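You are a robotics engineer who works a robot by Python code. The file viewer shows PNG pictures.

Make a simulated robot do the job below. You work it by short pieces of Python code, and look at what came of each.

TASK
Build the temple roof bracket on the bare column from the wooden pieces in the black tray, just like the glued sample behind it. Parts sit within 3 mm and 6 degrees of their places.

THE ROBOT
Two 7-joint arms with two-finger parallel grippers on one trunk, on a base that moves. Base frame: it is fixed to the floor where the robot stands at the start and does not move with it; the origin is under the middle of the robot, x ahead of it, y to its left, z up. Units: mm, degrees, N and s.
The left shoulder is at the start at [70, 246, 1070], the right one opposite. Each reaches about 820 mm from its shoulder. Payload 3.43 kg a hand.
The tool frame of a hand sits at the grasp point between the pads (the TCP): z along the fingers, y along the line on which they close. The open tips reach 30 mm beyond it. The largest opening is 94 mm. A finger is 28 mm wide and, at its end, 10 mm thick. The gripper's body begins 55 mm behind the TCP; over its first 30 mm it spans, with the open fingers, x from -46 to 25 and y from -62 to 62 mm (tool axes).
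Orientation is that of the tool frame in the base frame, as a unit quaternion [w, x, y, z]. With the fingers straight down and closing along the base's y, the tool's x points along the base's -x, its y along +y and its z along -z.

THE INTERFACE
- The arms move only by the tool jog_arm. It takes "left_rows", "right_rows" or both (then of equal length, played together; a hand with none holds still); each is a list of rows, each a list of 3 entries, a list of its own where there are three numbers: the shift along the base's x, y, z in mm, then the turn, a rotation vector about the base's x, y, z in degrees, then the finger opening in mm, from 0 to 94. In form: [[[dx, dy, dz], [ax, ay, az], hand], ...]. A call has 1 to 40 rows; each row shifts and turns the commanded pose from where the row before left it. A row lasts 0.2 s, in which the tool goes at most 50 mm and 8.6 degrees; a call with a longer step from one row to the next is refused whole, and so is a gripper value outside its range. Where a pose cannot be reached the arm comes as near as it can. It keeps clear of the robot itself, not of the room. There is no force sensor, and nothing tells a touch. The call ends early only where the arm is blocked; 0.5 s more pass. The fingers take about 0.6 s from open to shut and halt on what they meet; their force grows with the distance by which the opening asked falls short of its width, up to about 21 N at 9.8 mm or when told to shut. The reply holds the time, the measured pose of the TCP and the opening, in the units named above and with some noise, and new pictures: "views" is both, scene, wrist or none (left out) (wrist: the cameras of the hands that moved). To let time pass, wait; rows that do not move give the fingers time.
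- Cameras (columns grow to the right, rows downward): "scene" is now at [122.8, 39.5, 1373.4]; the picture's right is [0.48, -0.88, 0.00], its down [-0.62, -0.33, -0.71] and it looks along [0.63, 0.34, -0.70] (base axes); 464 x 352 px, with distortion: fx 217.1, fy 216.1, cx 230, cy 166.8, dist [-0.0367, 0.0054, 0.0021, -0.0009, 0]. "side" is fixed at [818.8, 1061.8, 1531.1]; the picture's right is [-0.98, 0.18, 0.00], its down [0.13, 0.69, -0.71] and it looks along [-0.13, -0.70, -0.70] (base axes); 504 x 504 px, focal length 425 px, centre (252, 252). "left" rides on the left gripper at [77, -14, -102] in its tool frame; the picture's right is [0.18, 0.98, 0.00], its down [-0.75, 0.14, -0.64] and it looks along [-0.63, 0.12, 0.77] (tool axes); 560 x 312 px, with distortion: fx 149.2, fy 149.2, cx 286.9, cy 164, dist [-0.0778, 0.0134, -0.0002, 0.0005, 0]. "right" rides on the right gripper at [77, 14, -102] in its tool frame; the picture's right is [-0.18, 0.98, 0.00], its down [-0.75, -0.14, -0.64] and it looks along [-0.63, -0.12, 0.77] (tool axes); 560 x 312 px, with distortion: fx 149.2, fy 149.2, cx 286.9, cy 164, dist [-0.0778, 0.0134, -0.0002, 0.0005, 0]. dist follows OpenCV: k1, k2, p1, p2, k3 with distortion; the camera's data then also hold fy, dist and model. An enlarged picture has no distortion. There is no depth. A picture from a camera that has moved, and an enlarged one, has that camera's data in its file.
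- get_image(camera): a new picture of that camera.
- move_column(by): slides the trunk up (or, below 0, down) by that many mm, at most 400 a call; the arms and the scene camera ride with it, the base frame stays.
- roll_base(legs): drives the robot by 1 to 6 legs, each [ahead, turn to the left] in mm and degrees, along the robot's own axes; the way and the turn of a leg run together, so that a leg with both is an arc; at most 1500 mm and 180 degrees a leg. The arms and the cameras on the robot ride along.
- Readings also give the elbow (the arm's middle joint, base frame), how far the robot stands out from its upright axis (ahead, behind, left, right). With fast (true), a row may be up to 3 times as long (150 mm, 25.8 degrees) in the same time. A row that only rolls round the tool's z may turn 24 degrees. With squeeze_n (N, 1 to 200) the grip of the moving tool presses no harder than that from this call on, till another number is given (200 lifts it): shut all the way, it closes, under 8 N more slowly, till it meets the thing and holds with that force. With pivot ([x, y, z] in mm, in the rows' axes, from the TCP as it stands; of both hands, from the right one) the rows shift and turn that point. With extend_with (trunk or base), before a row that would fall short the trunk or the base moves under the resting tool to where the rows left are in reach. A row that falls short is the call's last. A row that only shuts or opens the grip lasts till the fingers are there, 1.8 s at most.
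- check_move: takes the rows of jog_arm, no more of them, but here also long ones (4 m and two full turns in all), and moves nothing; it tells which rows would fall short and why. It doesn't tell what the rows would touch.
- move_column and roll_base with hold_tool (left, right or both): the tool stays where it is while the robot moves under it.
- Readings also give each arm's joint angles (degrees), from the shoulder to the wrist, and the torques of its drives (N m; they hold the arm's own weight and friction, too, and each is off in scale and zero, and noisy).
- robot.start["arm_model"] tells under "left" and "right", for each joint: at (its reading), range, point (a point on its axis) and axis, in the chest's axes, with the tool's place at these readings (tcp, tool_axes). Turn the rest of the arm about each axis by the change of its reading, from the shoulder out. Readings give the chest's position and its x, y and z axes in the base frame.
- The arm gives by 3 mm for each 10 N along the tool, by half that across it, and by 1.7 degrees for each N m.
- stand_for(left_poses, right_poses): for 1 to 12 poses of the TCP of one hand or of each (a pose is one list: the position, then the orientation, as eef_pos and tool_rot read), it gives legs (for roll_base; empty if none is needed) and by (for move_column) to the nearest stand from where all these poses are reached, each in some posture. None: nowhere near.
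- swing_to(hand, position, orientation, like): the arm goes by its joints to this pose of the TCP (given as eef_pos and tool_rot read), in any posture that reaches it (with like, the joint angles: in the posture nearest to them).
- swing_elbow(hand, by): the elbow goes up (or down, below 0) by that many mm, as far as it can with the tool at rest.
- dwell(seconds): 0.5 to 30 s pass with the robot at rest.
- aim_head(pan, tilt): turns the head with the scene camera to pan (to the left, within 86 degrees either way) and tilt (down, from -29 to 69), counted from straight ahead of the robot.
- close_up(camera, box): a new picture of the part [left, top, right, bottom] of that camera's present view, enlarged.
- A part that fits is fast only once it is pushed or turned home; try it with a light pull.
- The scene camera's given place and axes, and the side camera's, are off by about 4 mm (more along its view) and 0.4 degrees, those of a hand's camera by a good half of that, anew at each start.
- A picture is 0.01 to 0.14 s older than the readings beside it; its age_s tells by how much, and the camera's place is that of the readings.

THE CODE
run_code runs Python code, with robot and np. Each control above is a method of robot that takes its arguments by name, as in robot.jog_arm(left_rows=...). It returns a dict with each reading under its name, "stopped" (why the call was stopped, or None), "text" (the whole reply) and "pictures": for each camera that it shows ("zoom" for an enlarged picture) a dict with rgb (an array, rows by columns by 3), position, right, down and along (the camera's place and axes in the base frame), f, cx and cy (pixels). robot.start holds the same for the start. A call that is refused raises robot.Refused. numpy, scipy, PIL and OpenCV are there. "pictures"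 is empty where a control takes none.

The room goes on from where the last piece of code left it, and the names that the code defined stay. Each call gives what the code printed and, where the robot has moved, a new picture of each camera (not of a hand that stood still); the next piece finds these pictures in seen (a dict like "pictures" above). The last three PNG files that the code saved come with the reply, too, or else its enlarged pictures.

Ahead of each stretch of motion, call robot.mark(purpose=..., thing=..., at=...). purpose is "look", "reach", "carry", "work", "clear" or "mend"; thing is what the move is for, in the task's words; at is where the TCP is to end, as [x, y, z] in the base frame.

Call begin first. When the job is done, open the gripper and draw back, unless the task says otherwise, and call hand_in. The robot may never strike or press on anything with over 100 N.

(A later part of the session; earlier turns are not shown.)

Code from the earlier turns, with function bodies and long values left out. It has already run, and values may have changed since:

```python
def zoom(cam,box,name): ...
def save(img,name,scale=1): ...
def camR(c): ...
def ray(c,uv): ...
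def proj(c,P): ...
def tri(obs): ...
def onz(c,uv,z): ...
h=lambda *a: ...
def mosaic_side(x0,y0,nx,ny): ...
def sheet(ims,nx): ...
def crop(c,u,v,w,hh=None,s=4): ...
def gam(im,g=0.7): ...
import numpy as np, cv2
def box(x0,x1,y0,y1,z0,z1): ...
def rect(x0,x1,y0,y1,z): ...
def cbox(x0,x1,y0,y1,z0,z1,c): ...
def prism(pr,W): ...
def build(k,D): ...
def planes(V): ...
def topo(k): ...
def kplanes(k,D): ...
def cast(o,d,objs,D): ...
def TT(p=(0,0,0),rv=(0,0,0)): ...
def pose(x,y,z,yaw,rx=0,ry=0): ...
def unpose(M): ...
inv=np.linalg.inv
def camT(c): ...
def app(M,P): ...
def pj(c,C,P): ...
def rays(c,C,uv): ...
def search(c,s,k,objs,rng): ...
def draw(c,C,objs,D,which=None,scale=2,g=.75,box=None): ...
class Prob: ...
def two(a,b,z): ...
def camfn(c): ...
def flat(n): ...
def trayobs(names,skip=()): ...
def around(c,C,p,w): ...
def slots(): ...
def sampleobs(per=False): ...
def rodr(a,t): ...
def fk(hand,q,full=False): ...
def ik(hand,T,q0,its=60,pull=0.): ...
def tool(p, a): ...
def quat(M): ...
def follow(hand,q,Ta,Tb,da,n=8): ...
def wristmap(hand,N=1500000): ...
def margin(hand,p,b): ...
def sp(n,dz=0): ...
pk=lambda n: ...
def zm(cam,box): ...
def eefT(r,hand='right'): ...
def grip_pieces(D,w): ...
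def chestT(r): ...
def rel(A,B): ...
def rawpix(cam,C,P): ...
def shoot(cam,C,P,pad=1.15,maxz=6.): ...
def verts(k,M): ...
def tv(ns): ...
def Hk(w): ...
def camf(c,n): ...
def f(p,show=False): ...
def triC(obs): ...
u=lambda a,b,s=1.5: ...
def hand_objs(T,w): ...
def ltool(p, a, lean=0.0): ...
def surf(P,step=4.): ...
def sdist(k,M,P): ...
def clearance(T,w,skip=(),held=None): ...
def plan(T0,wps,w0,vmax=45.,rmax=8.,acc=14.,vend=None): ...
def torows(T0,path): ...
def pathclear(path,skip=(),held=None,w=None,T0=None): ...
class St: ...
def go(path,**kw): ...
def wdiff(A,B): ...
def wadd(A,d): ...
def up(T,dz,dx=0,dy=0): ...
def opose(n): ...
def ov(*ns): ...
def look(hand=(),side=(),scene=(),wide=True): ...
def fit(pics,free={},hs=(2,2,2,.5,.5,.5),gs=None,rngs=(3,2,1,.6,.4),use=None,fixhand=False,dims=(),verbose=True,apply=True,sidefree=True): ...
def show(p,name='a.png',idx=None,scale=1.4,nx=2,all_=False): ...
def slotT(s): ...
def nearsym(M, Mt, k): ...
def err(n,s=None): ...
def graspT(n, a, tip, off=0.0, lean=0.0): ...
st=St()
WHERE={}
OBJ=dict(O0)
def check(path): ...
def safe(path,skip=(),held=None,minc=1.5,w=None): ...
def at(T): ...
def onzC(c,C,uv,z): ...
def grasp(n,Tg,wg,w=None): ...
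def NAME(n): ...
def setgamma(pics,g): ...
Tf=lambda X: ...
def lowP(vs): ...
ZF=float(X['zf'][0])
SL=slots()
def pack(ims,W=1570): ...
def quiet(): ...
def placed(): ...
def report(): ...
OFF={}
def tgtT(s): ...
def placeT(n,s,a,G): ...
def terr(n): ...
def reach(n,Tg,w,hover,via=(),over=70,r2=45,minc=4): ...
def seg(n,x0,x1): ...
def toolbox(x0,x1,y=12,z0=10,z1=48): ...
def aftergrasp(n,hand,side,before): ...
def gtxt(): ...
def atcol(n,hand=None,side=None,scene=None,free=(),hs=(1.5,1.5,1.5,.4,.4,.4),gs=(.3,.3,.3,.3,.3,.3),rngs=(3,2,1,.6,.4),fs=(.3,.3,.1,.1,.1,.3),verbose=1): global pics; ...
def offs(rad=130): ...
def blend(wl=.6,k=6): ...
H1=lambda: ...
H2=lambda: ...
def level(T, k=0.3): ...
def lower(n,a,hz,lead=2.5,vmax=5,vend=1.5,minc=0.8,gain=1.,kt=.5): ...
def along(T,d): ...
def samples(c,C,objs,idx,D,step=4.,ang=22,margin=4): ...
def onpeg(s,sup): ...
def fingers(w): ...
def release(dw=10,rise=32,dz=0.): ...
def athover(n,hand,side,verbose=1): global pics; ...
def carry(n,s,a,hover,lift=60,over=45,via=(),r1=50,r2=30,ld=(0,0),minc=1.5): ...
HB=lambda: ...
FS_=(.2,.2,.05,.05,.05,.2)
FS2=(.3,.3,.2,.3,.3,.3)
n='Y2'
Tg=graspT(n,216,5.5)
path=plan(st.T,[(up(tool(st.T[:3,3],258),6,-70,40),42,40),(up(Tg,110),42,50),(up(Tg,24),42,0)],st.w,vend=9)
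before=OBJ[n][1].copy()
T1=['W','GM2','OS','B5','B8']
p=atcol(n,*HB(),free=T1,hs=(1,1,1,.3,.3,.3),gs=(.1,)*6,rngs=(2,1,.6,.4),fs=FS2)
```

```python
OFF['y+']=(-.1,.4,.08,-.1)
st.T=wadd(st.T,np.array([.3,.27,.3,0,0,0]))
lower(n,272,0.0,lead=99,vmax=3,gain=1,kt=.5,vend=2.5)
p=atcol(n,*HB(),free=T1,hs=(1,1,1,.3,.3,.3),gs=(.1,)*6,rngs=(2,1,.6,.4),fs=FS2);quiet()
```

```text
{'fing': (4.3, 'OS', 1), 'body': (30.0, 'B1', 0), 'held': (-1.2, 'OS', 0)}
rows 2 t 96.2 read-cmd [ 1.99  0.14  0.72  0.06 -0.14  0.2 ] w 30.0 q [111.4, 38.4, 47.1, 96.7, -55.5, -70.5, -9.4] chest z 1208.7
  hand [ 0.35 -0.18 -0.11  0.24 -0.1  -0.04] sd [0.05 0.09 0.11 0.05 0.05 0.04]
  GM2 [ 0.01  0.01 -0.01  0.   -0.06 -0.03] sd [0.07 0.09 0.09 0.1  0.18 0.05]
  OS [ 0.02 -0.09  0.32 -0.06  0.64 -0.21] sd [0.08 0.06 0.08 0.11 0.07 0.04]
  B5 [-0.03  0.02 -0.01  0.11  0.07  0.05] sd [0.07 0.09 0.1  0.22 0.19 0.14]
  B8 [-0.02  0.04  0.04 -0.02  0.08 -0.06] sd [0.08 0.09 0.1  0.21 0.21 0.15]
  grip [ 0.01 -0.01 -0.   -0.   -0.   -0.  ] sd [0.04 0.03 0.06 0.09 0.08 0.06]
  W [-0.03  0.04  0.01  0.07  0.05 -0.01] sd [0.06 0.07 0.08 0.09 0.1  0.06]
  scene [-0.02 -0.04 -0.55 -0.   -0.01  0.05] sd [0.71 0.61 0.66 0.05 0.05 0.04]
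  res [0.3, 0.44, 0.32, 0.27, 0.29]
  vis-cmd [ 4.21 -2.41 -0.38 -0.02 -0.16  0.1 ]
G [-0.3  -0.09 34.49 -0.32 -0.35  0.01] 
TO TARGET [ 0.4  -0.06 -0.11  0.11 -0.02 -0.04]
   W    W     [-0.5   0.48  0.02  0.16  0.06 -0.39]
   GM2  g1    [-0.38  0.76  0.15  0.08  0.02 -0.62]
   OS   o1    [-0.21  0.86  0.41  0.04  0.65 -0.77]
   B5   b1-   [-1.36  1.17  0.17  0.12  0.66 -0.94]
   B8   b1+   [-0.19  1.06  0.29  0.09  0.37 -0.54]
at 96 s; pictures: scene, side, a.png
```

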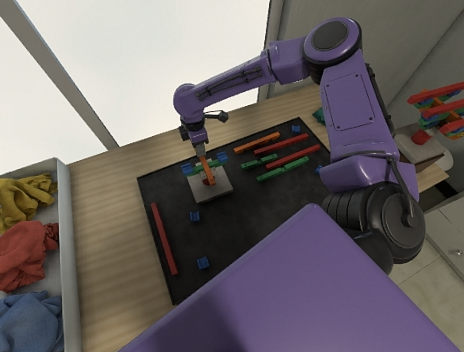

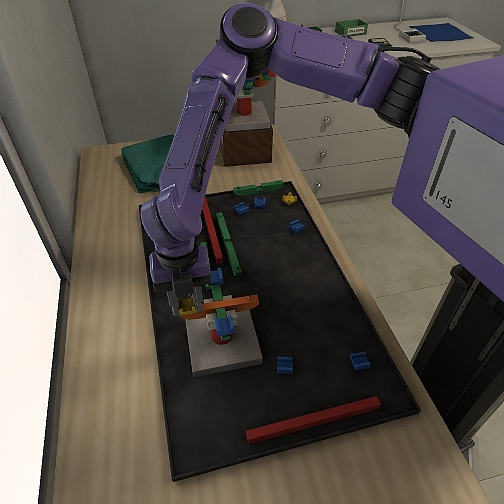

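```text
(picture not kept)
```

```python
release(10,27)
p=atcol(n,*HB(),free=T1+[n],fs=(.5,.5,.4,.5,.5,.6))
assert np.abs(err(n)).max()<1.6 and abs(err('OS')[4])<.35
n='Y1';Tg=graspT(n,299,5.5)
path=plan(st.T,[(up(tool(st.T[:3,3],276),12,-25,-90),42,50),(tool((690,230,ZF+125),290),42,80),(up(Tg,62),42,25),(up(Tg,24),42,0)],st.w,vend=9)
safe(path,minc=6)
robot.mark(purpose='reach',thing=NAME(n),at=at(Tg));go(path)
p=athover(n,[ov(n)],[ov(n)],2);show(p,all_=True,scale=1)
print(wdiff(st.T,graspT(n,299,5.5)))
```

```text
{'fing': (4.1, 'OS', 0), 'body': (30.0, 'B1', 0)}
rows 5 t 97.9 read-cmd [-0.51 -1.36  1.12  0.14 -0.05  0.2 ] w 39.9 q [115.1, 39.2, 47.0, 98.2, -52.5, -73.3, -9.1] chest z 1208.7
  hand [-0.86 -0.23 -0.11  0.02 -0.   -0.05] sd [0.06 0.14 0.14 0.05 0.04 0.04]
  GM2 [ 0.02  0.07  0.14 -0.02 -0.05 -0.02] sd [0.07 0.11 0.12 0.1  0.16 0.05]
  OS [-0.07  0.03 -0.23  0.15 -0.58  0.06] sd [0.09 0.08 0.1  0.1  0.07 0.04]
  B5 [-0.    0.14  0.15  0.18  0.04  0.01] sd [0.09 0.12 0.13 0.28 0.25 0.16]
  B8 [-0.04  0.05  0.09 -0.    0.18 -0.05] sd [0.1  0.11 0.13 0.27 0.28 0.17]
  Y2 [-0.3   0.07  0.26  0.27 -0.19 -0.04] sd [0.06 0.1  0.13 0.15 0.17 0.08]
  W [ 0.03  0.05  0.09 -0.04 -0.03  0.01] sd [0.06 0.09 0.1  0.1  0.1  0.06]
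  scene [-0.24 -0.37 -0.47 -0.03  0.01  0.03] sd [0.71 0.62 0.65 0.05 0.05 0.04]
  res [0.27, 0.46, 0.31, 0.27, 0.29]
  vis-cmd [ 3.35 -2.64 -0.5  -0.   -0.16  0.05]
   W    W     [-0.46  0.53  0.12  0.12  0.03 -0.38]
   GM2  g1    [-0.36  0.83  0.29  0.07 -0.03 -0.64]
   OS   o1    [-0.29  0.9   0.18  0.18  0.07 -0.71]
   B5   b1-   [-1.36  1.31  0.31  0.3   0.7  -0.92]
   B8   b1+   [-0.23  1.11  0.38  0.1   0.54 -0.59]
   Y2   y+    [-0.    0.42  0.23  0.36 -0.22 -0.18]
18 {'fing': (10.0, 'Y2', 0), 'body': (30.0, 'B1', 0)} every row is in reach
rows 18 t 101.9 read-cmd [ 0.33 -0.67  2.36  0.29 -0.   -0.13] w 41.8 q [81.0, 140.2, 55.9, 119.9, -88.9, -61.2, -105.2] chest z 1209.4
  hand [-1.04  0.45 -0.72 -0.03 -0.07 -0.22] sd [0.1  0.09 0.14 0.11 0.08 0.04]
  Y1 [ 0.29  0.02  0.    0.   -0.   -0.18] sd [0.07 0.09 0.02 0.02 0.02 0.1 ]
  v 0 right GM1:222/0.29 GL:10/0.97 B2:135/0.26 B3:113/0.25 Y1:49/0.29
  v 1 right Y1:352/0.45
  v 2 side GM1:113/0.23 B2:3/0.16 B3:128/0.19 B4:172/0.41 Y1:72/0.46
  vis-cmd [ 2.31 -2.19 -1.22  0.04 -0.22 -0.17]
[  1.325  -0.437 -23.274   0.03    0.075   0.039]
at 102 s; pictures: scene, right, side, a.png
```

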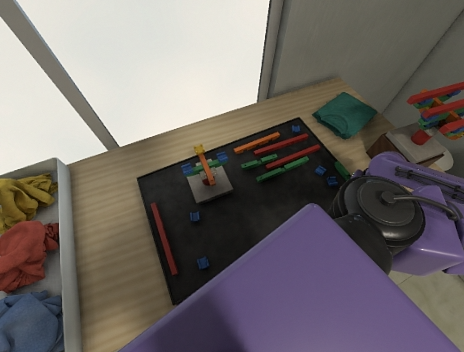

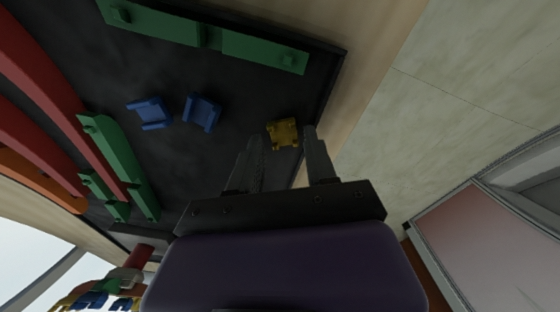

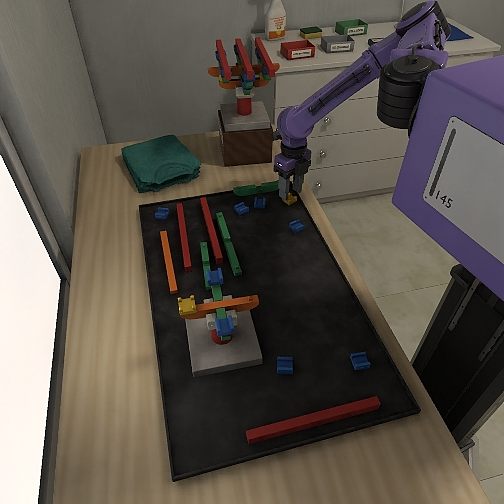

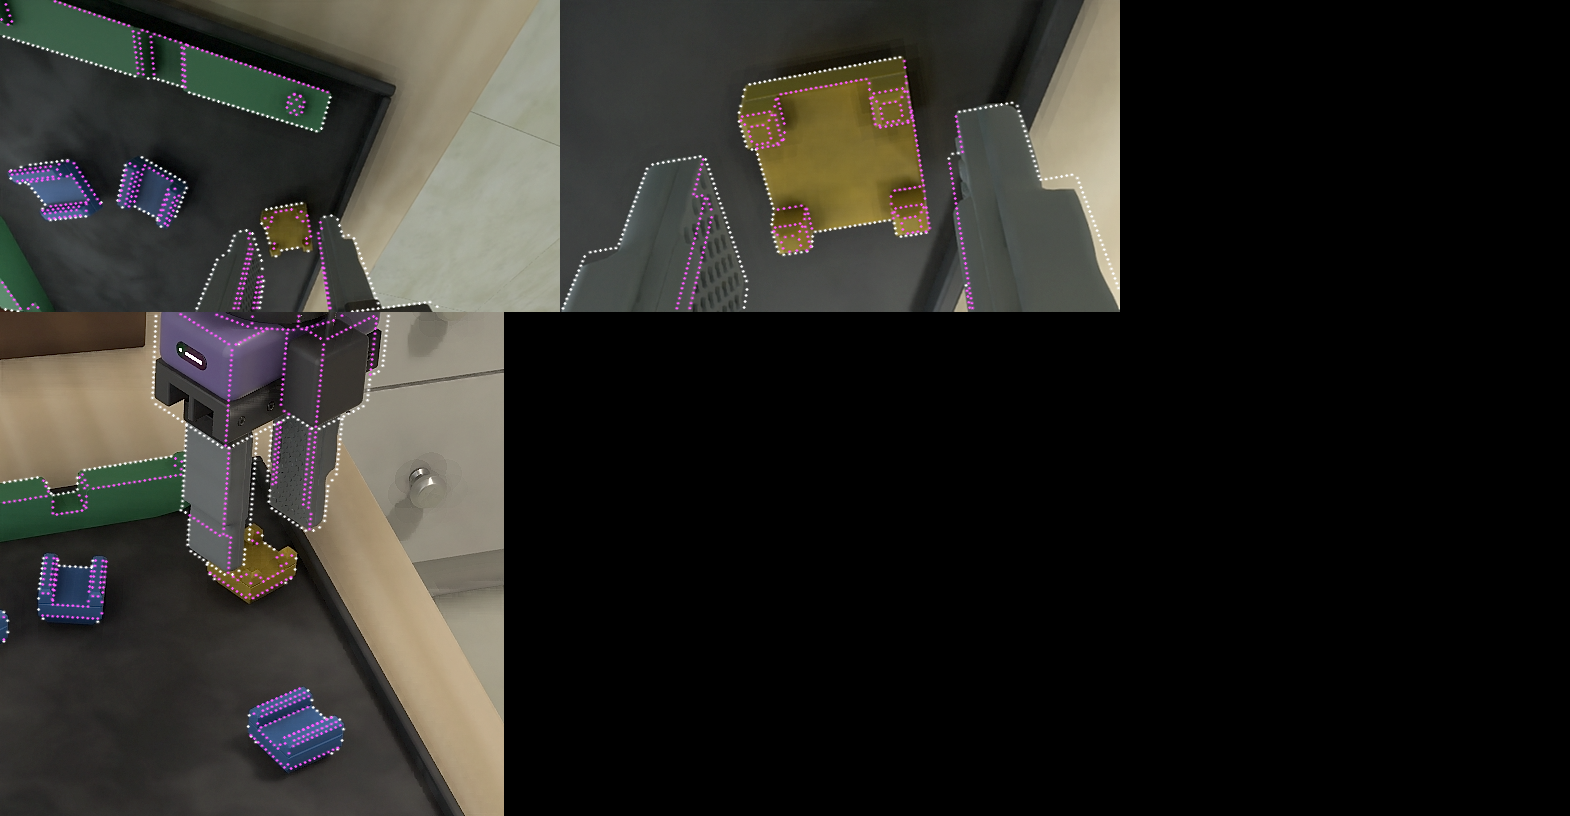

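```python
def relevel():
    Cm=OBJ['C'][1]
    for m in placed():
        u=unpose(inv(Cm)@OBJ[m][1]);OBJ[m]=(OBJ[m][0],Cm@pose(u[0],u[1],SL[WHERE[m]][3],u[3]))
def survey(fs=(.7,.7,.3,.3,.3,.7),rngs=(2,1,.6,.4),name='b.png'):
    relevel();P=ov(*placed());c=P.mean(0)
    sd=[P] if np.ptp(P[:,1])<170 else [P[P[:,1]<c[1]+20],P[P[:,1]>c[1]-20]]
    pc=look(side=sd,scene=[P,ov('P')],wide=False)
    p=fit(pc,free={m:fs for m in placed()},fixhand=True,rngs=rngs,verbose=False,apply=False)
    for m,M in p.O.items():OBJ[m]=(OBJ[m][0],M)
    print('survey');report();show(p,name=name,idx=list(range(len(sd)+1)),scale=1.5);return p
survey()
before=OBJ[n][1].copy()
grasp(n,graspT(n,299,5.5),24.5)
p=aftergrasp(n,[ov(n)],[ov(n)],before)
```

```text
survey
   W    W     [-0.41  0.44  0.03 -0.08 -0.09 -0.38]
   GM2  g1    [-0.27  0.58  0.07  0.   -0.29 -0.63]
   OS   o1    [-0.18  0.55 -0.03 -0.18 -0.06 -0.65]
   B5   b1-   [-1.16  0.85 -0.02 -0.05  0.26 -0.87]
   B8   b1+   [-0.14  0.9   0.05 -0.13  0.34 -0.5 ]
   Y2   y+    [-0.04  0.23  0.08 -0.14 -0.1  -0.11]
5 {'fing': (5.5, 'Y1', 1), 'body': (30.0, 'B1', 0)} every row is in reach
rows 6 t 103.8 read-cmd [ 0.31 -1.93  2.83 -0.04  0.1  -0.17] w 29.4 q [78.4, 135.3, 53.5, 117.4, -90.8, -55.1, -104.3] chest z 1207.3
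  hand [-0.4  -0.28  1.56 -0.35  0.17 -0.16] sd [0.08 0.06 0.24 0.13 0.12 0.04]
  grip [ 0.03 -0.3  -1.72 -0.21 -0.3   0.07] sd [0.08 0.11 0.14 0.16 0.22 0.1 ]
  res [0.32, 0.42, 0.35]
  vis-cmd [ 1.92 -2.47  0.34 -0.31 -0.05 -0.33]
G [-0.3   0.03 37.22 -0.3  -0.21 -0.07] moved [-0.68 -0.26 -0.16 -0.32  0.53 -0.1 ]
at 104 s; pictures: scene, right, side, b.png
```

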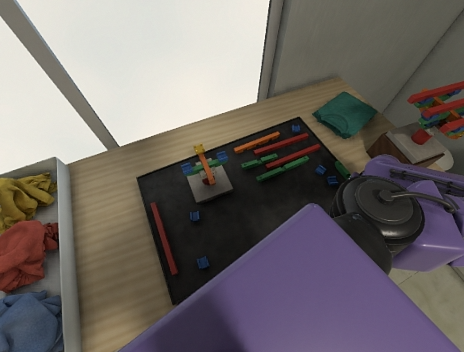

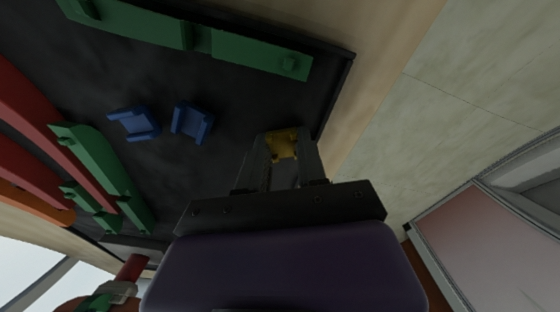

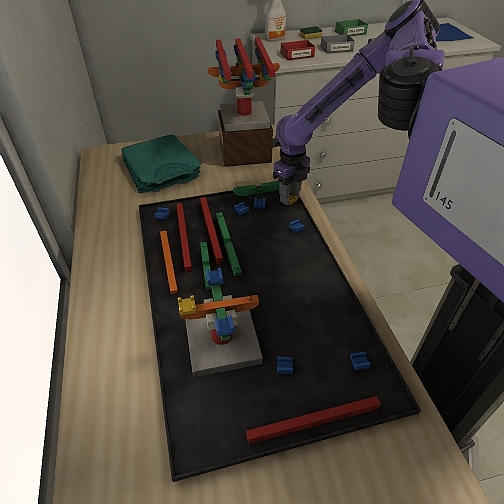

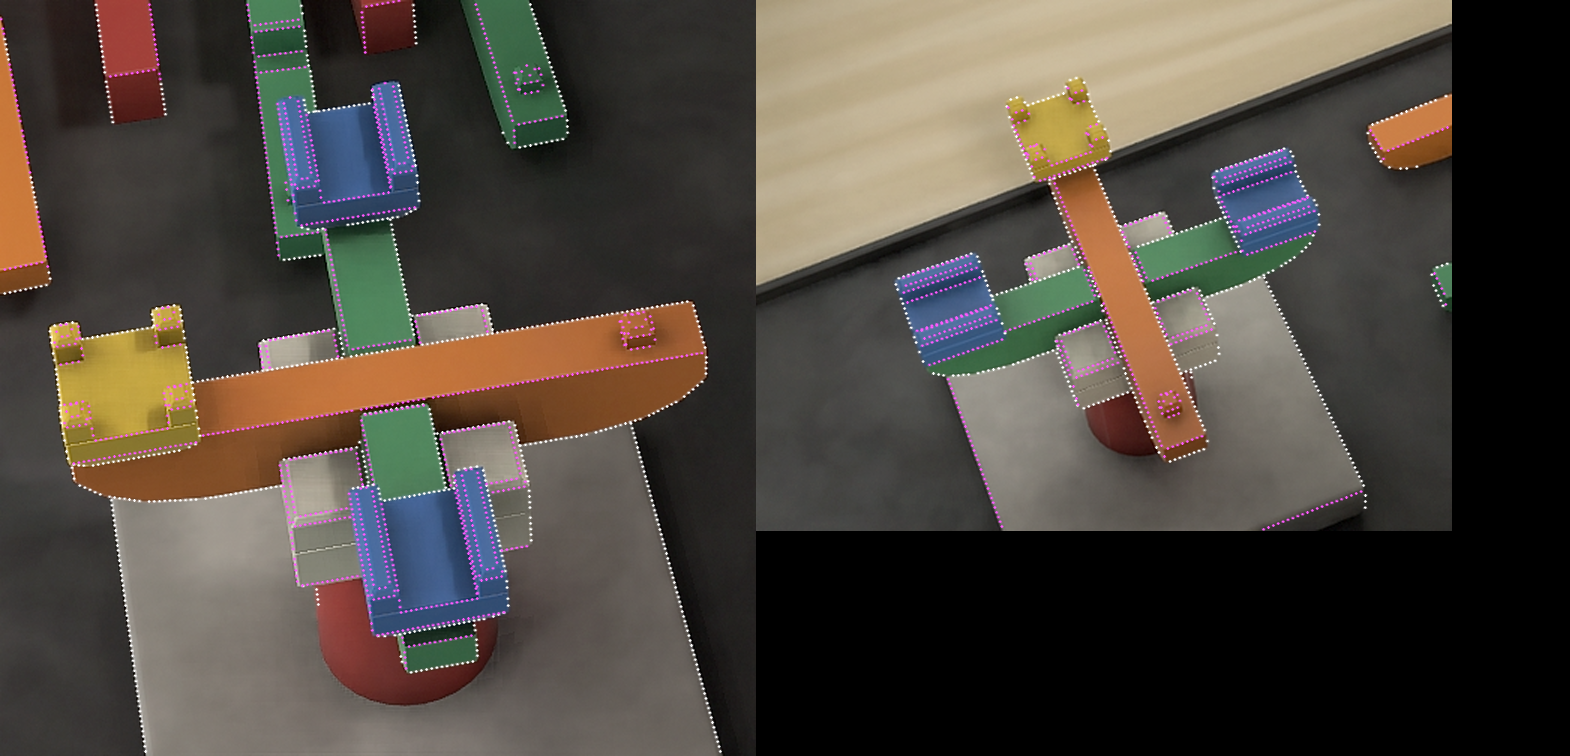

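```python
onpeg('y-','OS')
EXP=np.array([3.5,-2.0,-.3,0,0,0])
carry(n,'y-',272,9.5,lift=45,over=38,via=[(tool((700,290,ZF+165),285),90)],r1=25,r2=24)
T1=['W','GM2','OS','B5','B8','Y2']
relevel()
p=atcol(n,*HB(),free=T1,hs=(2.5,2.5,2.5,.5,.5,.5),rngs=(4,3,2,1,.6,.4),verbose=1,fs=FS_);show(p,scale=1.2,idx=[1,2,3,4])
```

```text
target y- [-0.2   1.31 -0.09 -0.65]
19 {'fing': (12.7, 'tray', 0), 'body': (30.0, 'B1', 0), 'held': (4.2, 'OS', 18)} every row is in reach
rows 19 t 107.9 read-cmd [ 0.52 -0.35  1.53  0.06  0.13  0.04] w 29.4 q [76.2, 57.9, 90.3, 124.1, -71.0, -102.4, 22.4] chest z 1209.3
  hand [-0.71  0.24 -0.3  -0.01 -0.05 -0.04] sd [0.05 0.07 0.06 0.03 0.03 0.03]
  GM2 [-0.09  0.02  0.02 -0.   -0.01  0.04] sd [0.04 0.05 0.04 0.04 0.05 0.05]
  OS [-0.12  0.09 -0.01  0.05  0.06 -0.1 ] sd [0.07 0.03 0.03 0.04 0.04 0.04]
  B5 [ 0.04  0.17  0.02 -0.    0.01  0.06] sd [0.04 0.05 0.04 0.05 0.05 0.11]
  B8 [ 0.06 -0.06  0.    0.    0.01  0.03] sd [0.04 0.06 0.05 0.05 0.05 0.13]
  grip [-0.11 -0.39 -0.63  0.12  0.08 -0.08] sd [0.06 0.05 0.07 0.11 0.16 0.08]
  Y2 [-0.03 -0.01  0.03  0.    0.01 -0.03] sd [0.05 0.07 0.04 0.05 0.05 0.15]
  W [-0.02 -0.1  -0.04  0.01 -0.01  0.02] sd [0.04 0.04 0.04 0.04 0.04 0.05]
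  scene [ 0.4  -0.31  0.59 -0.01 -0.03 -0.02] sd [0.78 0.74 0.71 0.06 0.06 0.05]
  res [0.36, 0.42, 0.47, 0.37, 0.43]
  vis-cmd [ 2.79 -1.76 -0.6  -0.01 -0.05 -0.04]
G [-0.7  -0.07 37.84 -0.22 -0.08  0.02] 
TO TARGET [-0.45  0.63  8.57 -0.16 -0.28 -0.12]
   W    W     [-0.44  0.34 -0.04  0.01 -0.01 -0.37]
   GM2  g1    [-0.36  0.6   0.02 -0.   -0.01 -0.59]
   OS   o1    [-0.3   0.65 -0.01  0.06  0.06 -0.76]
   B5   b1-   [-1.12  1.02  0.02 -0.    0.01 -0.81]
   B8   b1+   [-0.08  0.84  0.    0.    0.01 -0.47]
   Y2   y+    [-0.07  0.22  0.03  0.    0.01 -0.13]
at 108 s; pictures: scene, right, side, a.png
```

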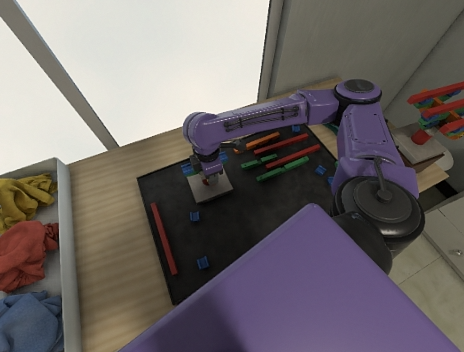

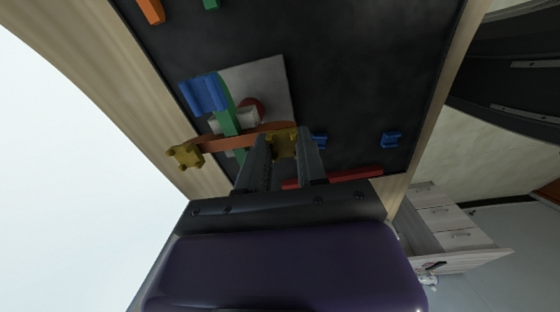

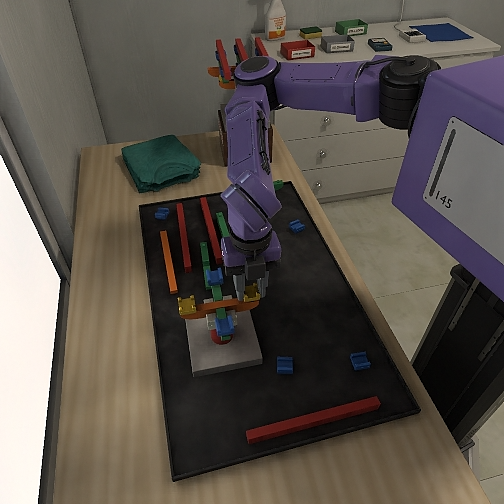

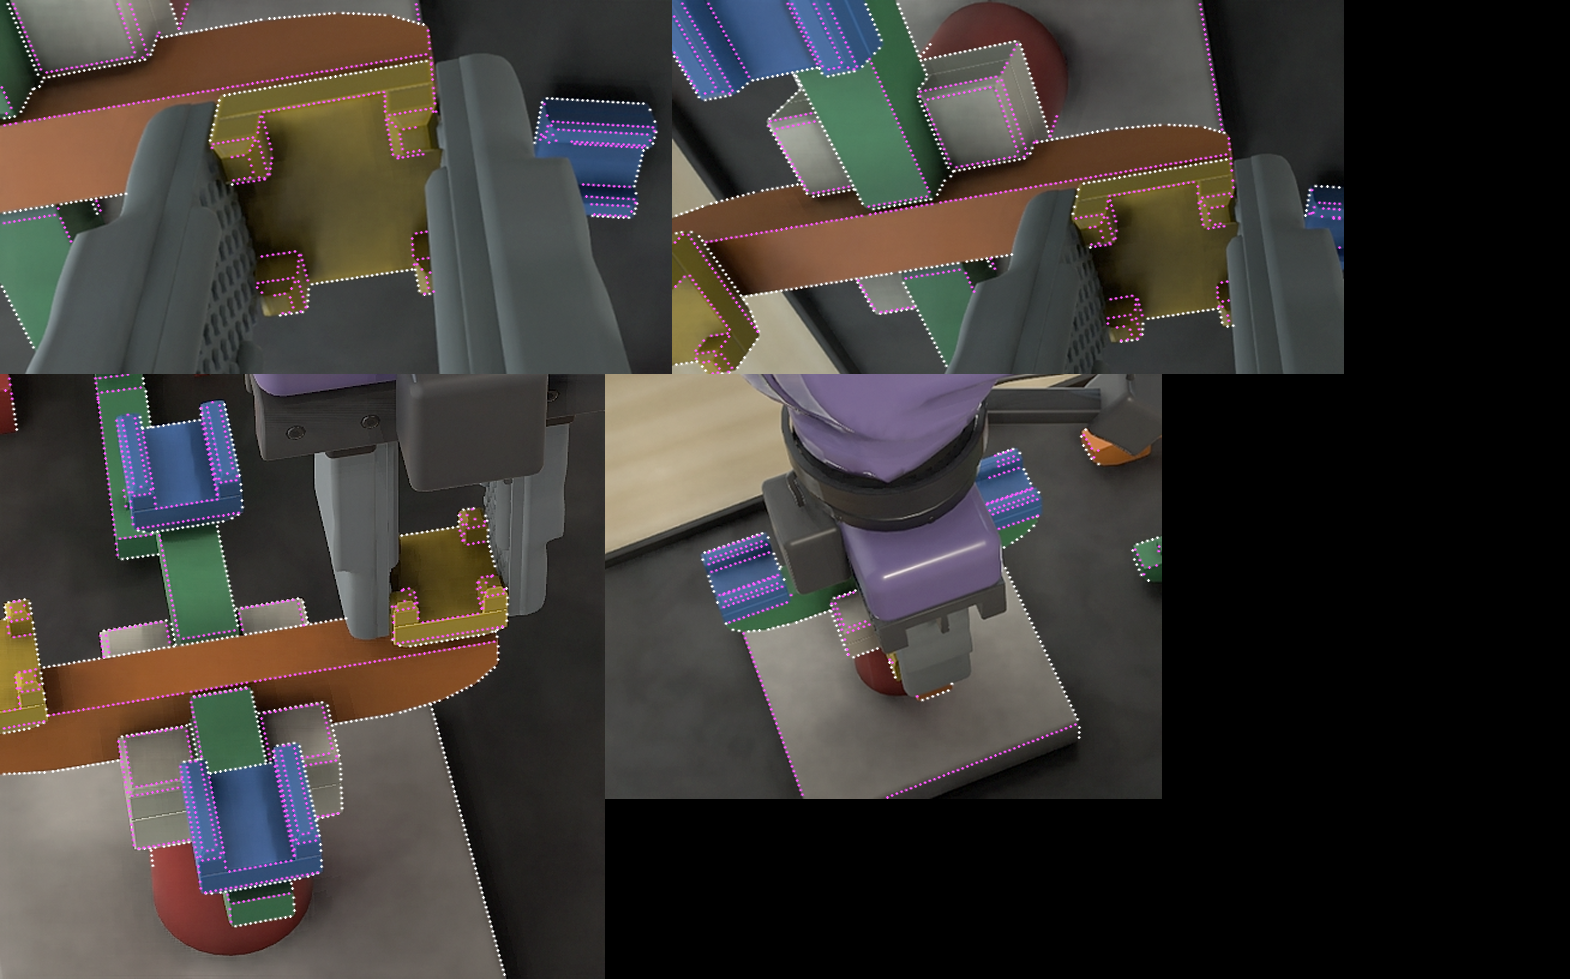

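```python
onpeg('y-','OS');o=OFF['y-'];OFF['y-']=(o[0],o[1]-.15,0.02,-.1)
lower(n,272,3.0,lead=2.,vmax=4,gain=.75,vend=2.5)
relevel()
p=atcol(n,*HB(),free=T1,hs=(1,1,1,.3,.3,.3),gs=(.1,)*6,rngs=(2,1,.6,.4),fs=FS2);quiet()
```

```text
target y- [-0.27  1.42  0.05 -0.76]
{'fing': (10.6, 'OS', 2), 'body': (30.0, 'B1', 0), 'held': (-2.7, 'OS', 2)}
rows 3 t 108.8 read-cmd [-0.38  1.2   0.99 -0.02 -0.17  0.02] w 29.4 q [75.7, 57.8, 90.0, 123.8, -72.1, -101.6, 21.4] chest z 1209.3
  hand [ 0.13  0.59  0.06 -0.06 -0.17  0.  ] sd [0.05 0.1  0.08 0.04 0.04 0.03]
  GM2 [ 0.07 -0.    0.03  0.   -0.19  0.  ] sd [0.08 0.08 0.08 0.1  0.18 0.05]
  OS [-0.09  0.17 -0.06  0.42  0.14 -0.15] sd [0.09 0.06 0.07 0.1  0.07 0.04]
  B5 [-0.06 -0.    0.07  0.08  0.21  0.02] sd [0.06 0.08 0.09 0.19 0.17 0.12]
  B8 [-0.08 -0.03 -0.03  0.01  0.25 -0.  ] sd [0.08 0.11 0.14 0.22 0.22 0.15]
  grip [-0.02 -0.03 -0.03  0.02 -0.   -0.02] sd [0.03 0.04 0.06 0.07 0.09 0.06]
  Y2 [-0.02 -0.12  0.13  0.01  0.03 -0.09] sd [0.09 0.11 0.1  0.24 0.24 0.2 ]
  W [ 0.03  0.02 -0.08  0.1  -0.04 -0.02] sd [0.06 0.07 0.07 0.1  0.09 0.06]
  scene [ 0.24 -0.34  0.06 -0.   -0.01 -0.02] sd [0.82 0.77 0.8  0.06 0.06 0.05]
  res [0.37, 0.38, 0.41, 0.35, 0.38]
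  vis-cmd [ 2.92 -1.17 -0.55 -0.08 -0.22 -0.04]
G [-0.73 -0.09 37.88 -0.22 -0.06  0.04] 
TO TARGET [ 0.18  0.74  3.02 -0.17 -0.31 -0.18]
   W    W     [-0.41  0.35 -0.08  0.1  -0.04 -0.38]
   GM2  g1    [-0.3   0.6   0.03 -0.   -0.19 -0.59]
   OS   o1    [-0.38  0.82 -0.06  0.42  0.12 -0.91]
   B5   b1-   [-1.18  1.02  0.07  0.09  0.21 -0.79]
   B8   b1+   [-0.16  0.8  -0.03  0.02  0.25 -0.47]
   Y2   y+    [-0.1   0.1   0.13  0.02  0.03 -0.23]
at 109 s; pictures: scene, right, side, a.png
```

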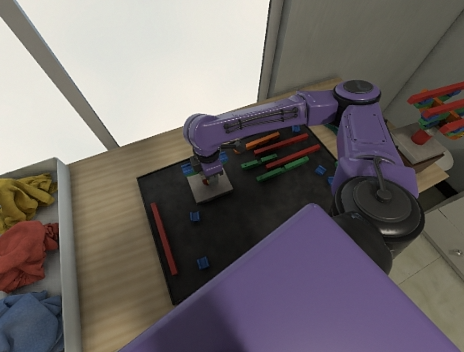

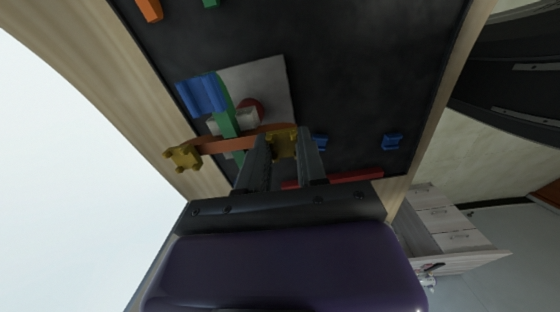

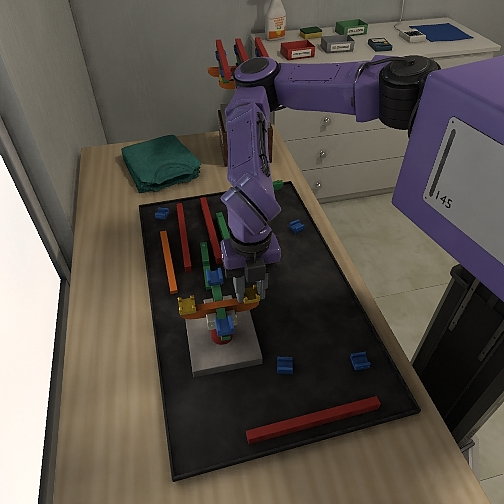

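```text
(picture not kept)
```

```python
OFF['y-']=(-.15,0.15,0.02,0)
st.T=wadd(st.T,np.array([0,-.2,0,0,0,0]))
lower(n,272,0.3,lead=1.2,vmax=2,gain=1,kt=.5,vend=2.5)
relevel()
p=atcol(n,*HB(),free=T1,hs=(1,1,1,.3,.3,.3),gs=(.1,)*6,rngs=(3,2,1,.6,.4),fs=(.6,.6,.2,.3,.3,.8));quiet()
```

```text
{'fing': (7.8, 'OS', 2), 'body': (30.0, 'B1', 0), 'held': (-2.5, 'OS', 0)}
rows 3 t 109.8 read-cmd [ 0.5   0.51  0.81  0.06 -0.    0.3 ] w 29.4 q [75.3, 58.2, 89.9, 123.5, -72.1, -101.0, 19.9] chest z 1209.3
  hand [ 0.48 -0.36 -0.18  0.1   0.35  0.22] sd [0.05 0.1  0.08 0.04 0.04 0.03]
  GM2 [ 0.02  0.    0.05  0.01 -0.23 -0.  ] sd [0.08 0.09 0.08 0.1  0.18 0.05]
  OS [ 0.24 -0.26 -0.04  0.43  0.09  0.96] sd [0.1  0.06 0.07 0.1  0.07 0.04]
  B5 [ 0.02  0.    0.06  0.05  0.13 -0.03] sd [0.06 0.08 0.09 0.19 0.17 0.14]
  B8 [ 0.   -0.02 -0.05  0.02  0.27 -0.01] sd [0.08 0.12 0.14 0.22 0.23 0.17]
  grip [-0.02  0.    0.    0.01  0.01 -0.01] sd [0.03 0.04 0.06 0.07 0.09 0.06]
  Y2 [ 0.14  0.64  0.17 -0.03  0.03  0.67] sd [0.09 0.12 0.1  0.25 0.25 0.26]
  W [ 0.03  0.01 -0.1   0.14 -0.06  0.02] sd [0.06 0.07 0.07 0.09 0.09 0.06]
  scene [ 0.34 -0.47  0.14 -0.01 -0.01 -0.02] sd [0.8  0.74 0.8  0.06 0.06 0.05]
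  res [0.35, 0.42, 0.46, 0.36, 0.38]
  vis-cmd [ 3.4  -1.73 -0.73  0.03  0.13  0.18]
G [-0.73 -0.11 37.87 -0.22 -0.05  0.05] 
TO TARGET [ 0.25 -0.3   0.12  0.02  0.19  0.21]
   W    W     [-0.38  0.37 -0.1   0.13 -0.06 -0.36]
   GM2  g1    [-0.28  0.6   0.05  0.   -0.23 -0.59]
   OS   o1    [-0.15  0.55 -0.04  0.44  0.08  0.05]
   B5   b1-   [-1.15  1.02  0.06  0.05  0.13 -0.81]
   B8   b1+   [-0.16  0.79 -0.05  0.03  0.27 -0.48]
   Y2   y+    [ 0.06  0.73  0.17 -0.03  0.03  0.44]
at 110 s; pictures: scene, side, a.png
```

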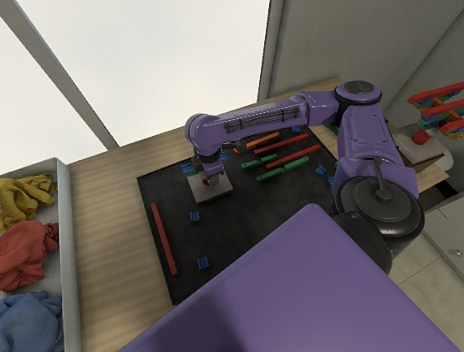

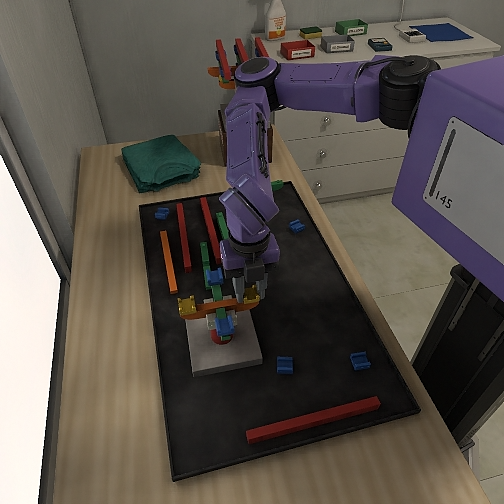

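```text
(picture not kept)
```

```python
release(10,27)
relevel()
p=atcol(n,*HB(),free=T1+[n],fs=(.5,.5,.3,.3,.3,.6))
assert np.abs(err(n)).max()<1.6 and abs(err('OS')[4])<.35
n='GL';Tg=graspT(n,274,12)
path=plan(st.T,[(up(st.T,8,0,-70),30,40),(up(Tg,75),23,45),(up(Tg,22),23,0)],st.w,vend=9)
safe(path,minc=6)
robot.mark(purpose='reach',thing=NAME(n),at=at(Tg));go(path)
p=athover(n,[toolbox(-50,40,30,35,65),toolbox(40,115,20,35,65)],[ov(n)],2);show(p,all_=True,scale=1)
print(wdiff(st.T,graspT(n,274,12)))
survey()
```

```text
{'fing': (4.8, 'Y1', 0), 'body': (30.0, 'B1', 0)}
rows 5 t 111.5 read-cmd [-1.2  -0.19  3.01  0.06 -0.    0.3 ] w 39.8 q [78.0, 58.8, 92.0, 125.0, -66.9, -104.9, 22.1] chest z 1209.2
  hand [-0.87  0.62  0.99 -0.09 -0.03 -0.02] sd [0.07 0.13 0.1  0.05 0.04 0.03]
  GM2 [-0.05  0.01  0.1  -0.03 -0.1   0.  ] sd [0.08 0.09 0.1  0.1  0.18 0.05]
  OS [-0.14 -0.03 -0.03  0.27  0.16 -0.03] sd [0.07 0.06 0.08 0.1  0.07 0.04]
  B5 [-0.01  0.04  0.11  0.02  0.12  0.06] sd [0.07 0.09 0.1  0.2  0.19 0.13]
  B8 [-0.01  0.04  0.01 -0.05  0.29  0.01] sd [0.08 0.13 0.16 0.22 0.23 0.17]
  Y1 [-0.1   0.03  0.22  0.37 -0.    0.02] sd [0.05 0.08 0.1  0.13 0.16 0.08]
  Y2 [-0.02  0.09  0.1  -0.   -0.02  0.14] sd [0.09 0.13 0.12 0.25 0.25 0.24]
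  W [-0.05  0.01 -0.08  0.12 -0.04 -0.02] sd [0.06 0.07 0.08 0.09 0.09 0.05]
  scene [ 0.31 -0.28 -0.16 -0.02 -0.02 -0.02] sd [0.74 0.66 0.76 0.05 0.05 0.05]
  res [0.33, 0.49, 0.47, 0.35, 0.39]
  vis-cmd [ 2.53 -1.11  0.25 -0.06  0.09  0.16]
   W    W     [-0.43  0.38 -0.08  0.12 -0.05 -0.38]
   GM2  g1    [-0.33  0.61  0.1  -0.03 -0.1  -0.59]
   OS   o1    [-0.3   0.53 -0.03  0.27  0.15  0.02]
   B5   b1-   [-1.16  1.07  0.11  0.02  0.12 -0.75]
   B8   b1+   [-0.17  0.83  0.01 -0.04  0.29 -0.47]
   Y2   y+    [ 0.05  0.82  0.1  -0.   -0.02  0.59]
   Y1   y-    [ 0.   -0.11  0.22  0.37 -0.01  0.23]
12 {'fing': (10.0, 'GL', 11), 'body': (30.0, 'B1', 0)} every row is in reach
rows 12 t 114.2 read-cmd [ 0.37 -1.58  1.91  0.18  0.02 -0.23] w 23.0 q [69.7, 95.5, 75.2, 113.6, -85.1, -67.0, -38.8] chest z 1212.4
  hand [-0.04 -1.6  -0.77  0.22 -0.03 -0.33] sd [0.05 0.14 0.16 0.07 0.05 0.04]
  GL [ 0.02  0.1  -0.   -0.    0.   -0.02] sd [0.03 0.09 0.02 0.02 0.02 0.03]
  v 0 right GL:185/0.10 GS:41/0.10 OL:105/0.08 R1:159/0.29 R2:125/0.30
  v 1 right GL:156/0.23 GS:85/0.24 OL:22/0.29 R1:95/0.51 R2:96/0.39
  v 2 right GL:212/0.10 OL:22/0.17 R1:102/0.44 R2:160/0.47
  v 3 side GL:204/0.19 GS:162/0.13 R1:49/0.17 R2:167/0.28 B2:4/0.31 B3:52/0.27 B5:221/0.51 Y1:7/0.39
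  vis-cmd [ 2.48 -2.71 -0.52  0.16  0.06 -0.17]
[  0.065   1.696 -21.228  -0.223   0.035   0.31 ]
survey
   W    W     [-0.49  0.48  0.08 -0.15  0.   -0.45]
   GM2  g1    [-0.28  0.6   0.04  0.01 -0.3  -0.63]
   OS   o1    [-0.02  0.34 -0.03 -0.16 -0.03  0.14]
   B5   b1-   [-1.17  0.79 -0.1  -0.06  0.24 -0.87]
   B8   b1+   [-0.17  0.9   0.03 -0.11  0.34 -0.46]
   Y2   y+    [ 0.09  0.79  0.01 -0.17 -0.08  0.68]
   Y1   y-    [-0.08 -0.25  0.06 -0.03 -0.04  0.33]
at 114 s; pictures: scene, right, side, a.png, b.png
```

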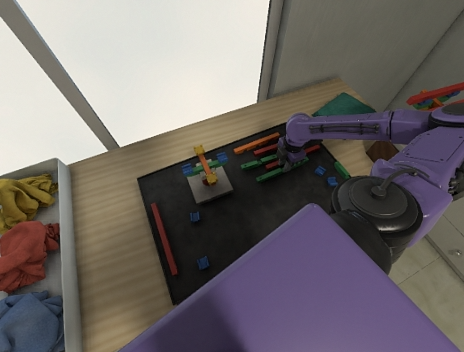

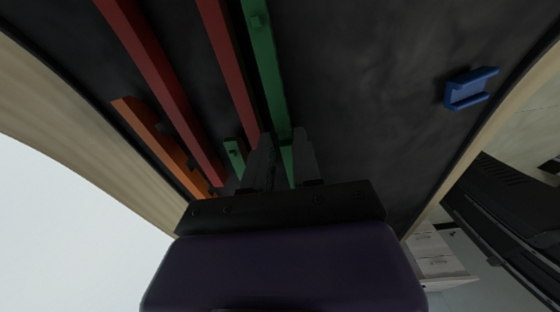

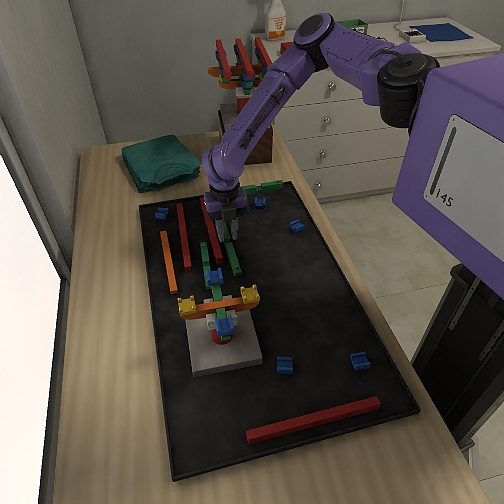

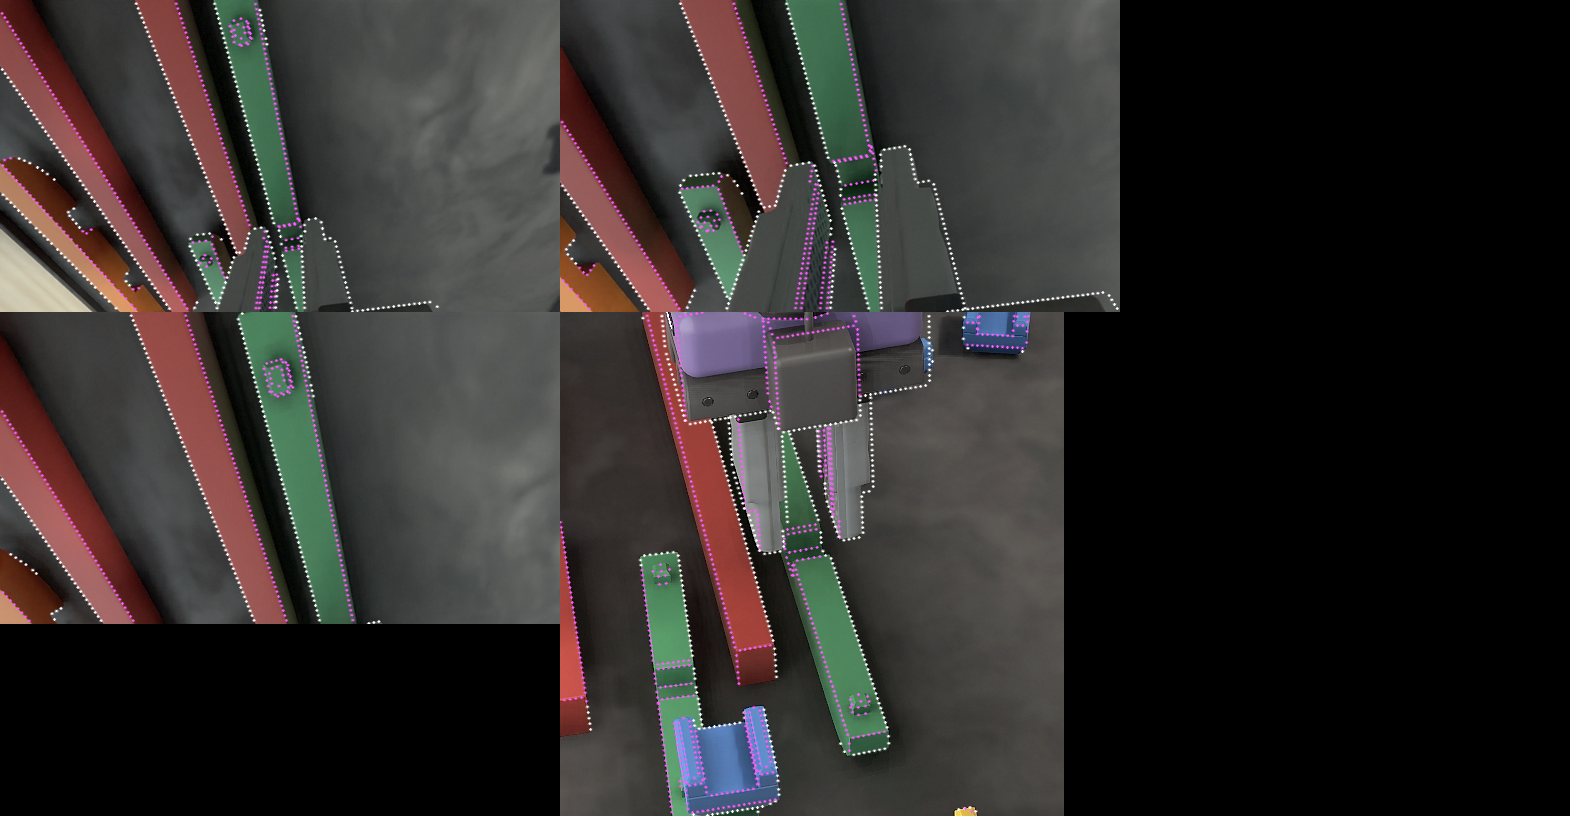

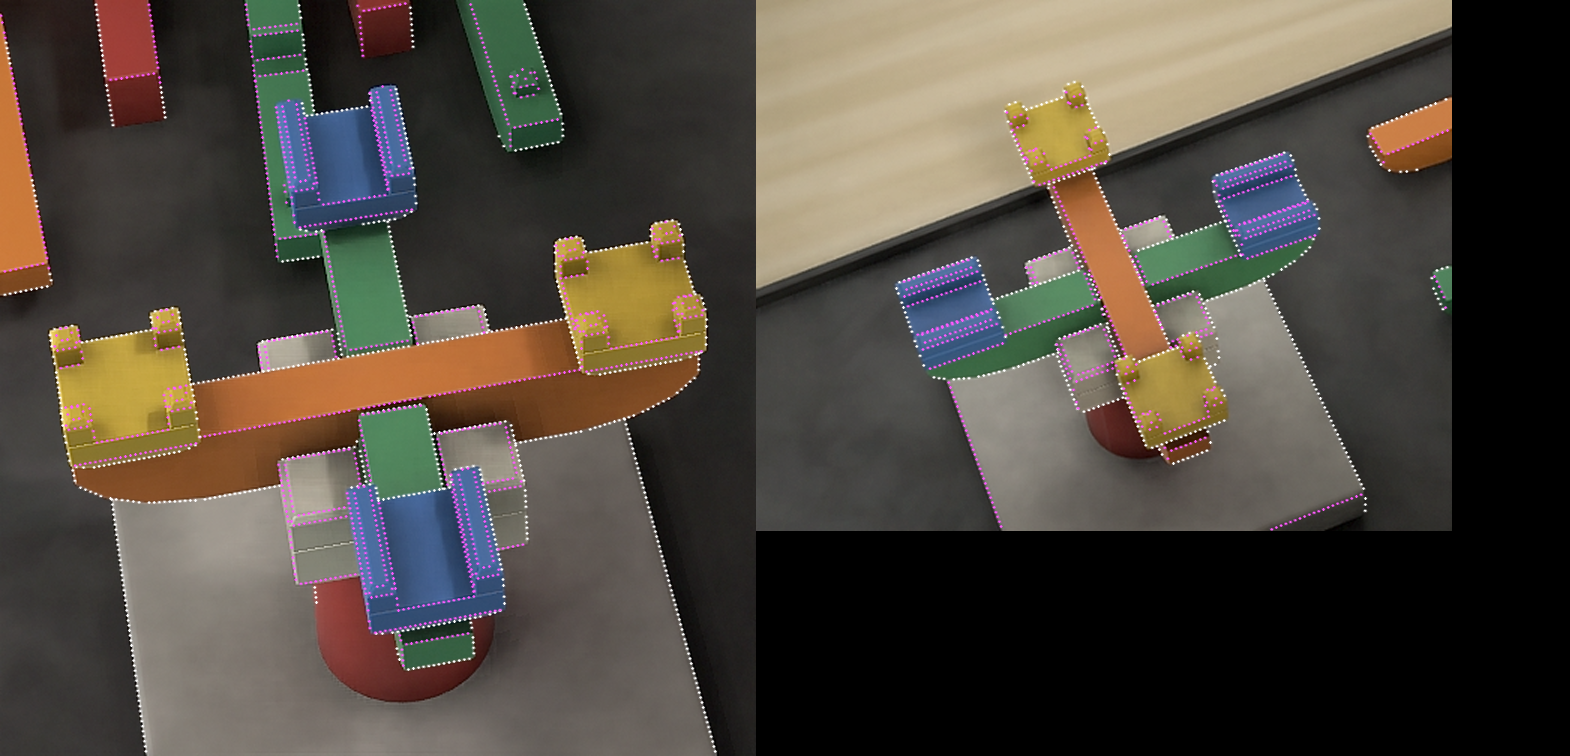

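```python
before=OBJ[n][1].copy();r2b=OBJ['R2'][1].copy()
grasp(n,graspT(n,274,11),9)
p=aftergrasp(n,[toolbox(-50,25),toolbox(40,115)],[ov(n)],before)
OFF['g2']=(-.55,.25,.03,-.35)
EXP=np.array([3.2,-1.7,-.4,0,0,0])
carry(n,'g2',272,12,lift=185,over=42,r1=55,r2=25)
T1=['W','GM2','OS','B5','B8','Y2','Y1']
def colviews(n,y=70):
    P=np.r_[ov(n),ov('Y1','Y2')];c=opose(n)[:3,3]
    return ([toolbox(-60,25,y,15,60),toolbox(40,115,15,14,50)],[P[P[:,1]>c[1]-30],P[P[:,1]<c[1]+30]],[P])
relevel()
p=atcol(n,*colviews(n),free=T1,hs=(2.5,2.5,2.5,.5,.5,.5),rngs=(4,3,2,1,.6,.4),verbose=1,fs=FS_);show(p,scale=1.2,idx=[1,2,3,5])
```

```text
5 {'fing': (3.2, 'R2', 2), 'body': (30.0, 'B1', 0)} every row is in reach
rows 6 t 116.0 read-cmd [0.11 0.72 0.84 0.07 0.13 0.19] w 15.7 q [68.6, 92.2, 73.0, 111.0, -87.7, -63.7, -38.6] chest z 1212.4
  hand [ 0.51  0.89 -0.19 -0.16  0.14  0.23] sd [0.05 0.14 0.16 0.08 0.06 0.05]
  grip [-0.82 -0.21  0.3   0.07 -0.05 -0.19] sd [0.07 0.11 0.15 0.24 0.14 0.04]
  res [0.22, 0.34, 0.32, 0.26]
  vis-cmd [ 2.99 -1.81 -0.71 -0.    0.2   0.06]
G [ 0.82 -0.21 40.7  -0.07 -0.05  0.19] moved [ 0.68 -0.02  0.12 -0.12  0.22  0.03]
17 {'fing': (6.3, 'R2', 0), 'body': (30.0, 'B1', 0), 'held': (3.7, 'B8', 16)} every row is in reach
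rows 17 t 119.8 read-cmd [-0.11 -0.26  1.63 -0.18 -0.17  0.21] w 16.0 q [74.5, 53.9, 98.1, 112.3, -65.5, -108.6, 15.6] chest z 1208.5
  hand [ 0.15  0.3  -0.17 -0.17 -0.05  0.15] sd [0.06 0.06 0.08 0.03 0.04 0.03]
  grip [-0.03  0.09  0.25 -0.11 -0.06  0.02] sd [0.05 0.04 0.11 0.08 0.06 0.02]
  GM2 [-0.06 -0.05 -0.    0.   -0.01  0.04] sd [0.06 0.11 0.05 0.05 0.05 0.09]
  OS [-0.01  0.02 -0.01 -0.01 -0.02 -0.01] sd [0.08 0.04 0.04 0.05 0.04 0.04]
  B5 [ 0.03 -0.01  0.01  0.   -0.   -0.06] sd [0.07 0.11 0.05 0.05 0.05 0.17]
  B8 [0.03 0.07 0.   0.   0.   0.05] sd [0.04 0.08 0.05 0.05 0.05 0.14]
  Y1 [-0.01 -0.04  0.01  0.01  0.01 -0.01] sd [0.03 0.05 0.04 0.05 0.05 0.11]
  Y2 [-0.04 -0.03  0.01  0.   -0.   -0.04] sd [0.04 0.05 0.04 0.05 0.05 0.12]
  W [ 0.01 -0.07 -0.02  0.   -0.    0.11] sd [0.04 0.05 0.04 0.05 0.05 0.07]
  scene [ 0.19 -0.71 -0.14 -0.04 -0.02 -0.04] sd [0.72 0.61 0.56 0.05 0.06 0.04]
  res [0.25, 0.26, 0.25, 0.3, 0.29, 0.31]
  vis-cmd [ 3.35 -1.4  -0.57 -0.17 -0.05  0.15]
G [ 0.85 -0.12 40.45  0.04 -0.11  0.18] 
TO TARGET [ 0.11  0.14 12.08 -0.12 -0.16  0.17]
   W    W     [-0.49  0.41 -0.02  0.   -0.   -0.35]
   GM2  g1    [-0.34  0.55 -0.    0.   -0.01 -0.59]
   OS   o1    [-0.03  0.36 -0.01 -0.01 -0.02  0.13]
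   B5   b1-   [-1.15  0.79  0.01  0.   -0.   -0.93]
   B8   b1+   [-0.14  0.98  0.    0.    0.   -0.41]
   Y2   y+    [ 0.05  0.76  0.01  0.   -0.    0.64]
   Y1   y-    [-0.08 -0.29  0.01  0.01  0.01  0.32]
at 120 s; pictures: scene, right, side, a.png
```

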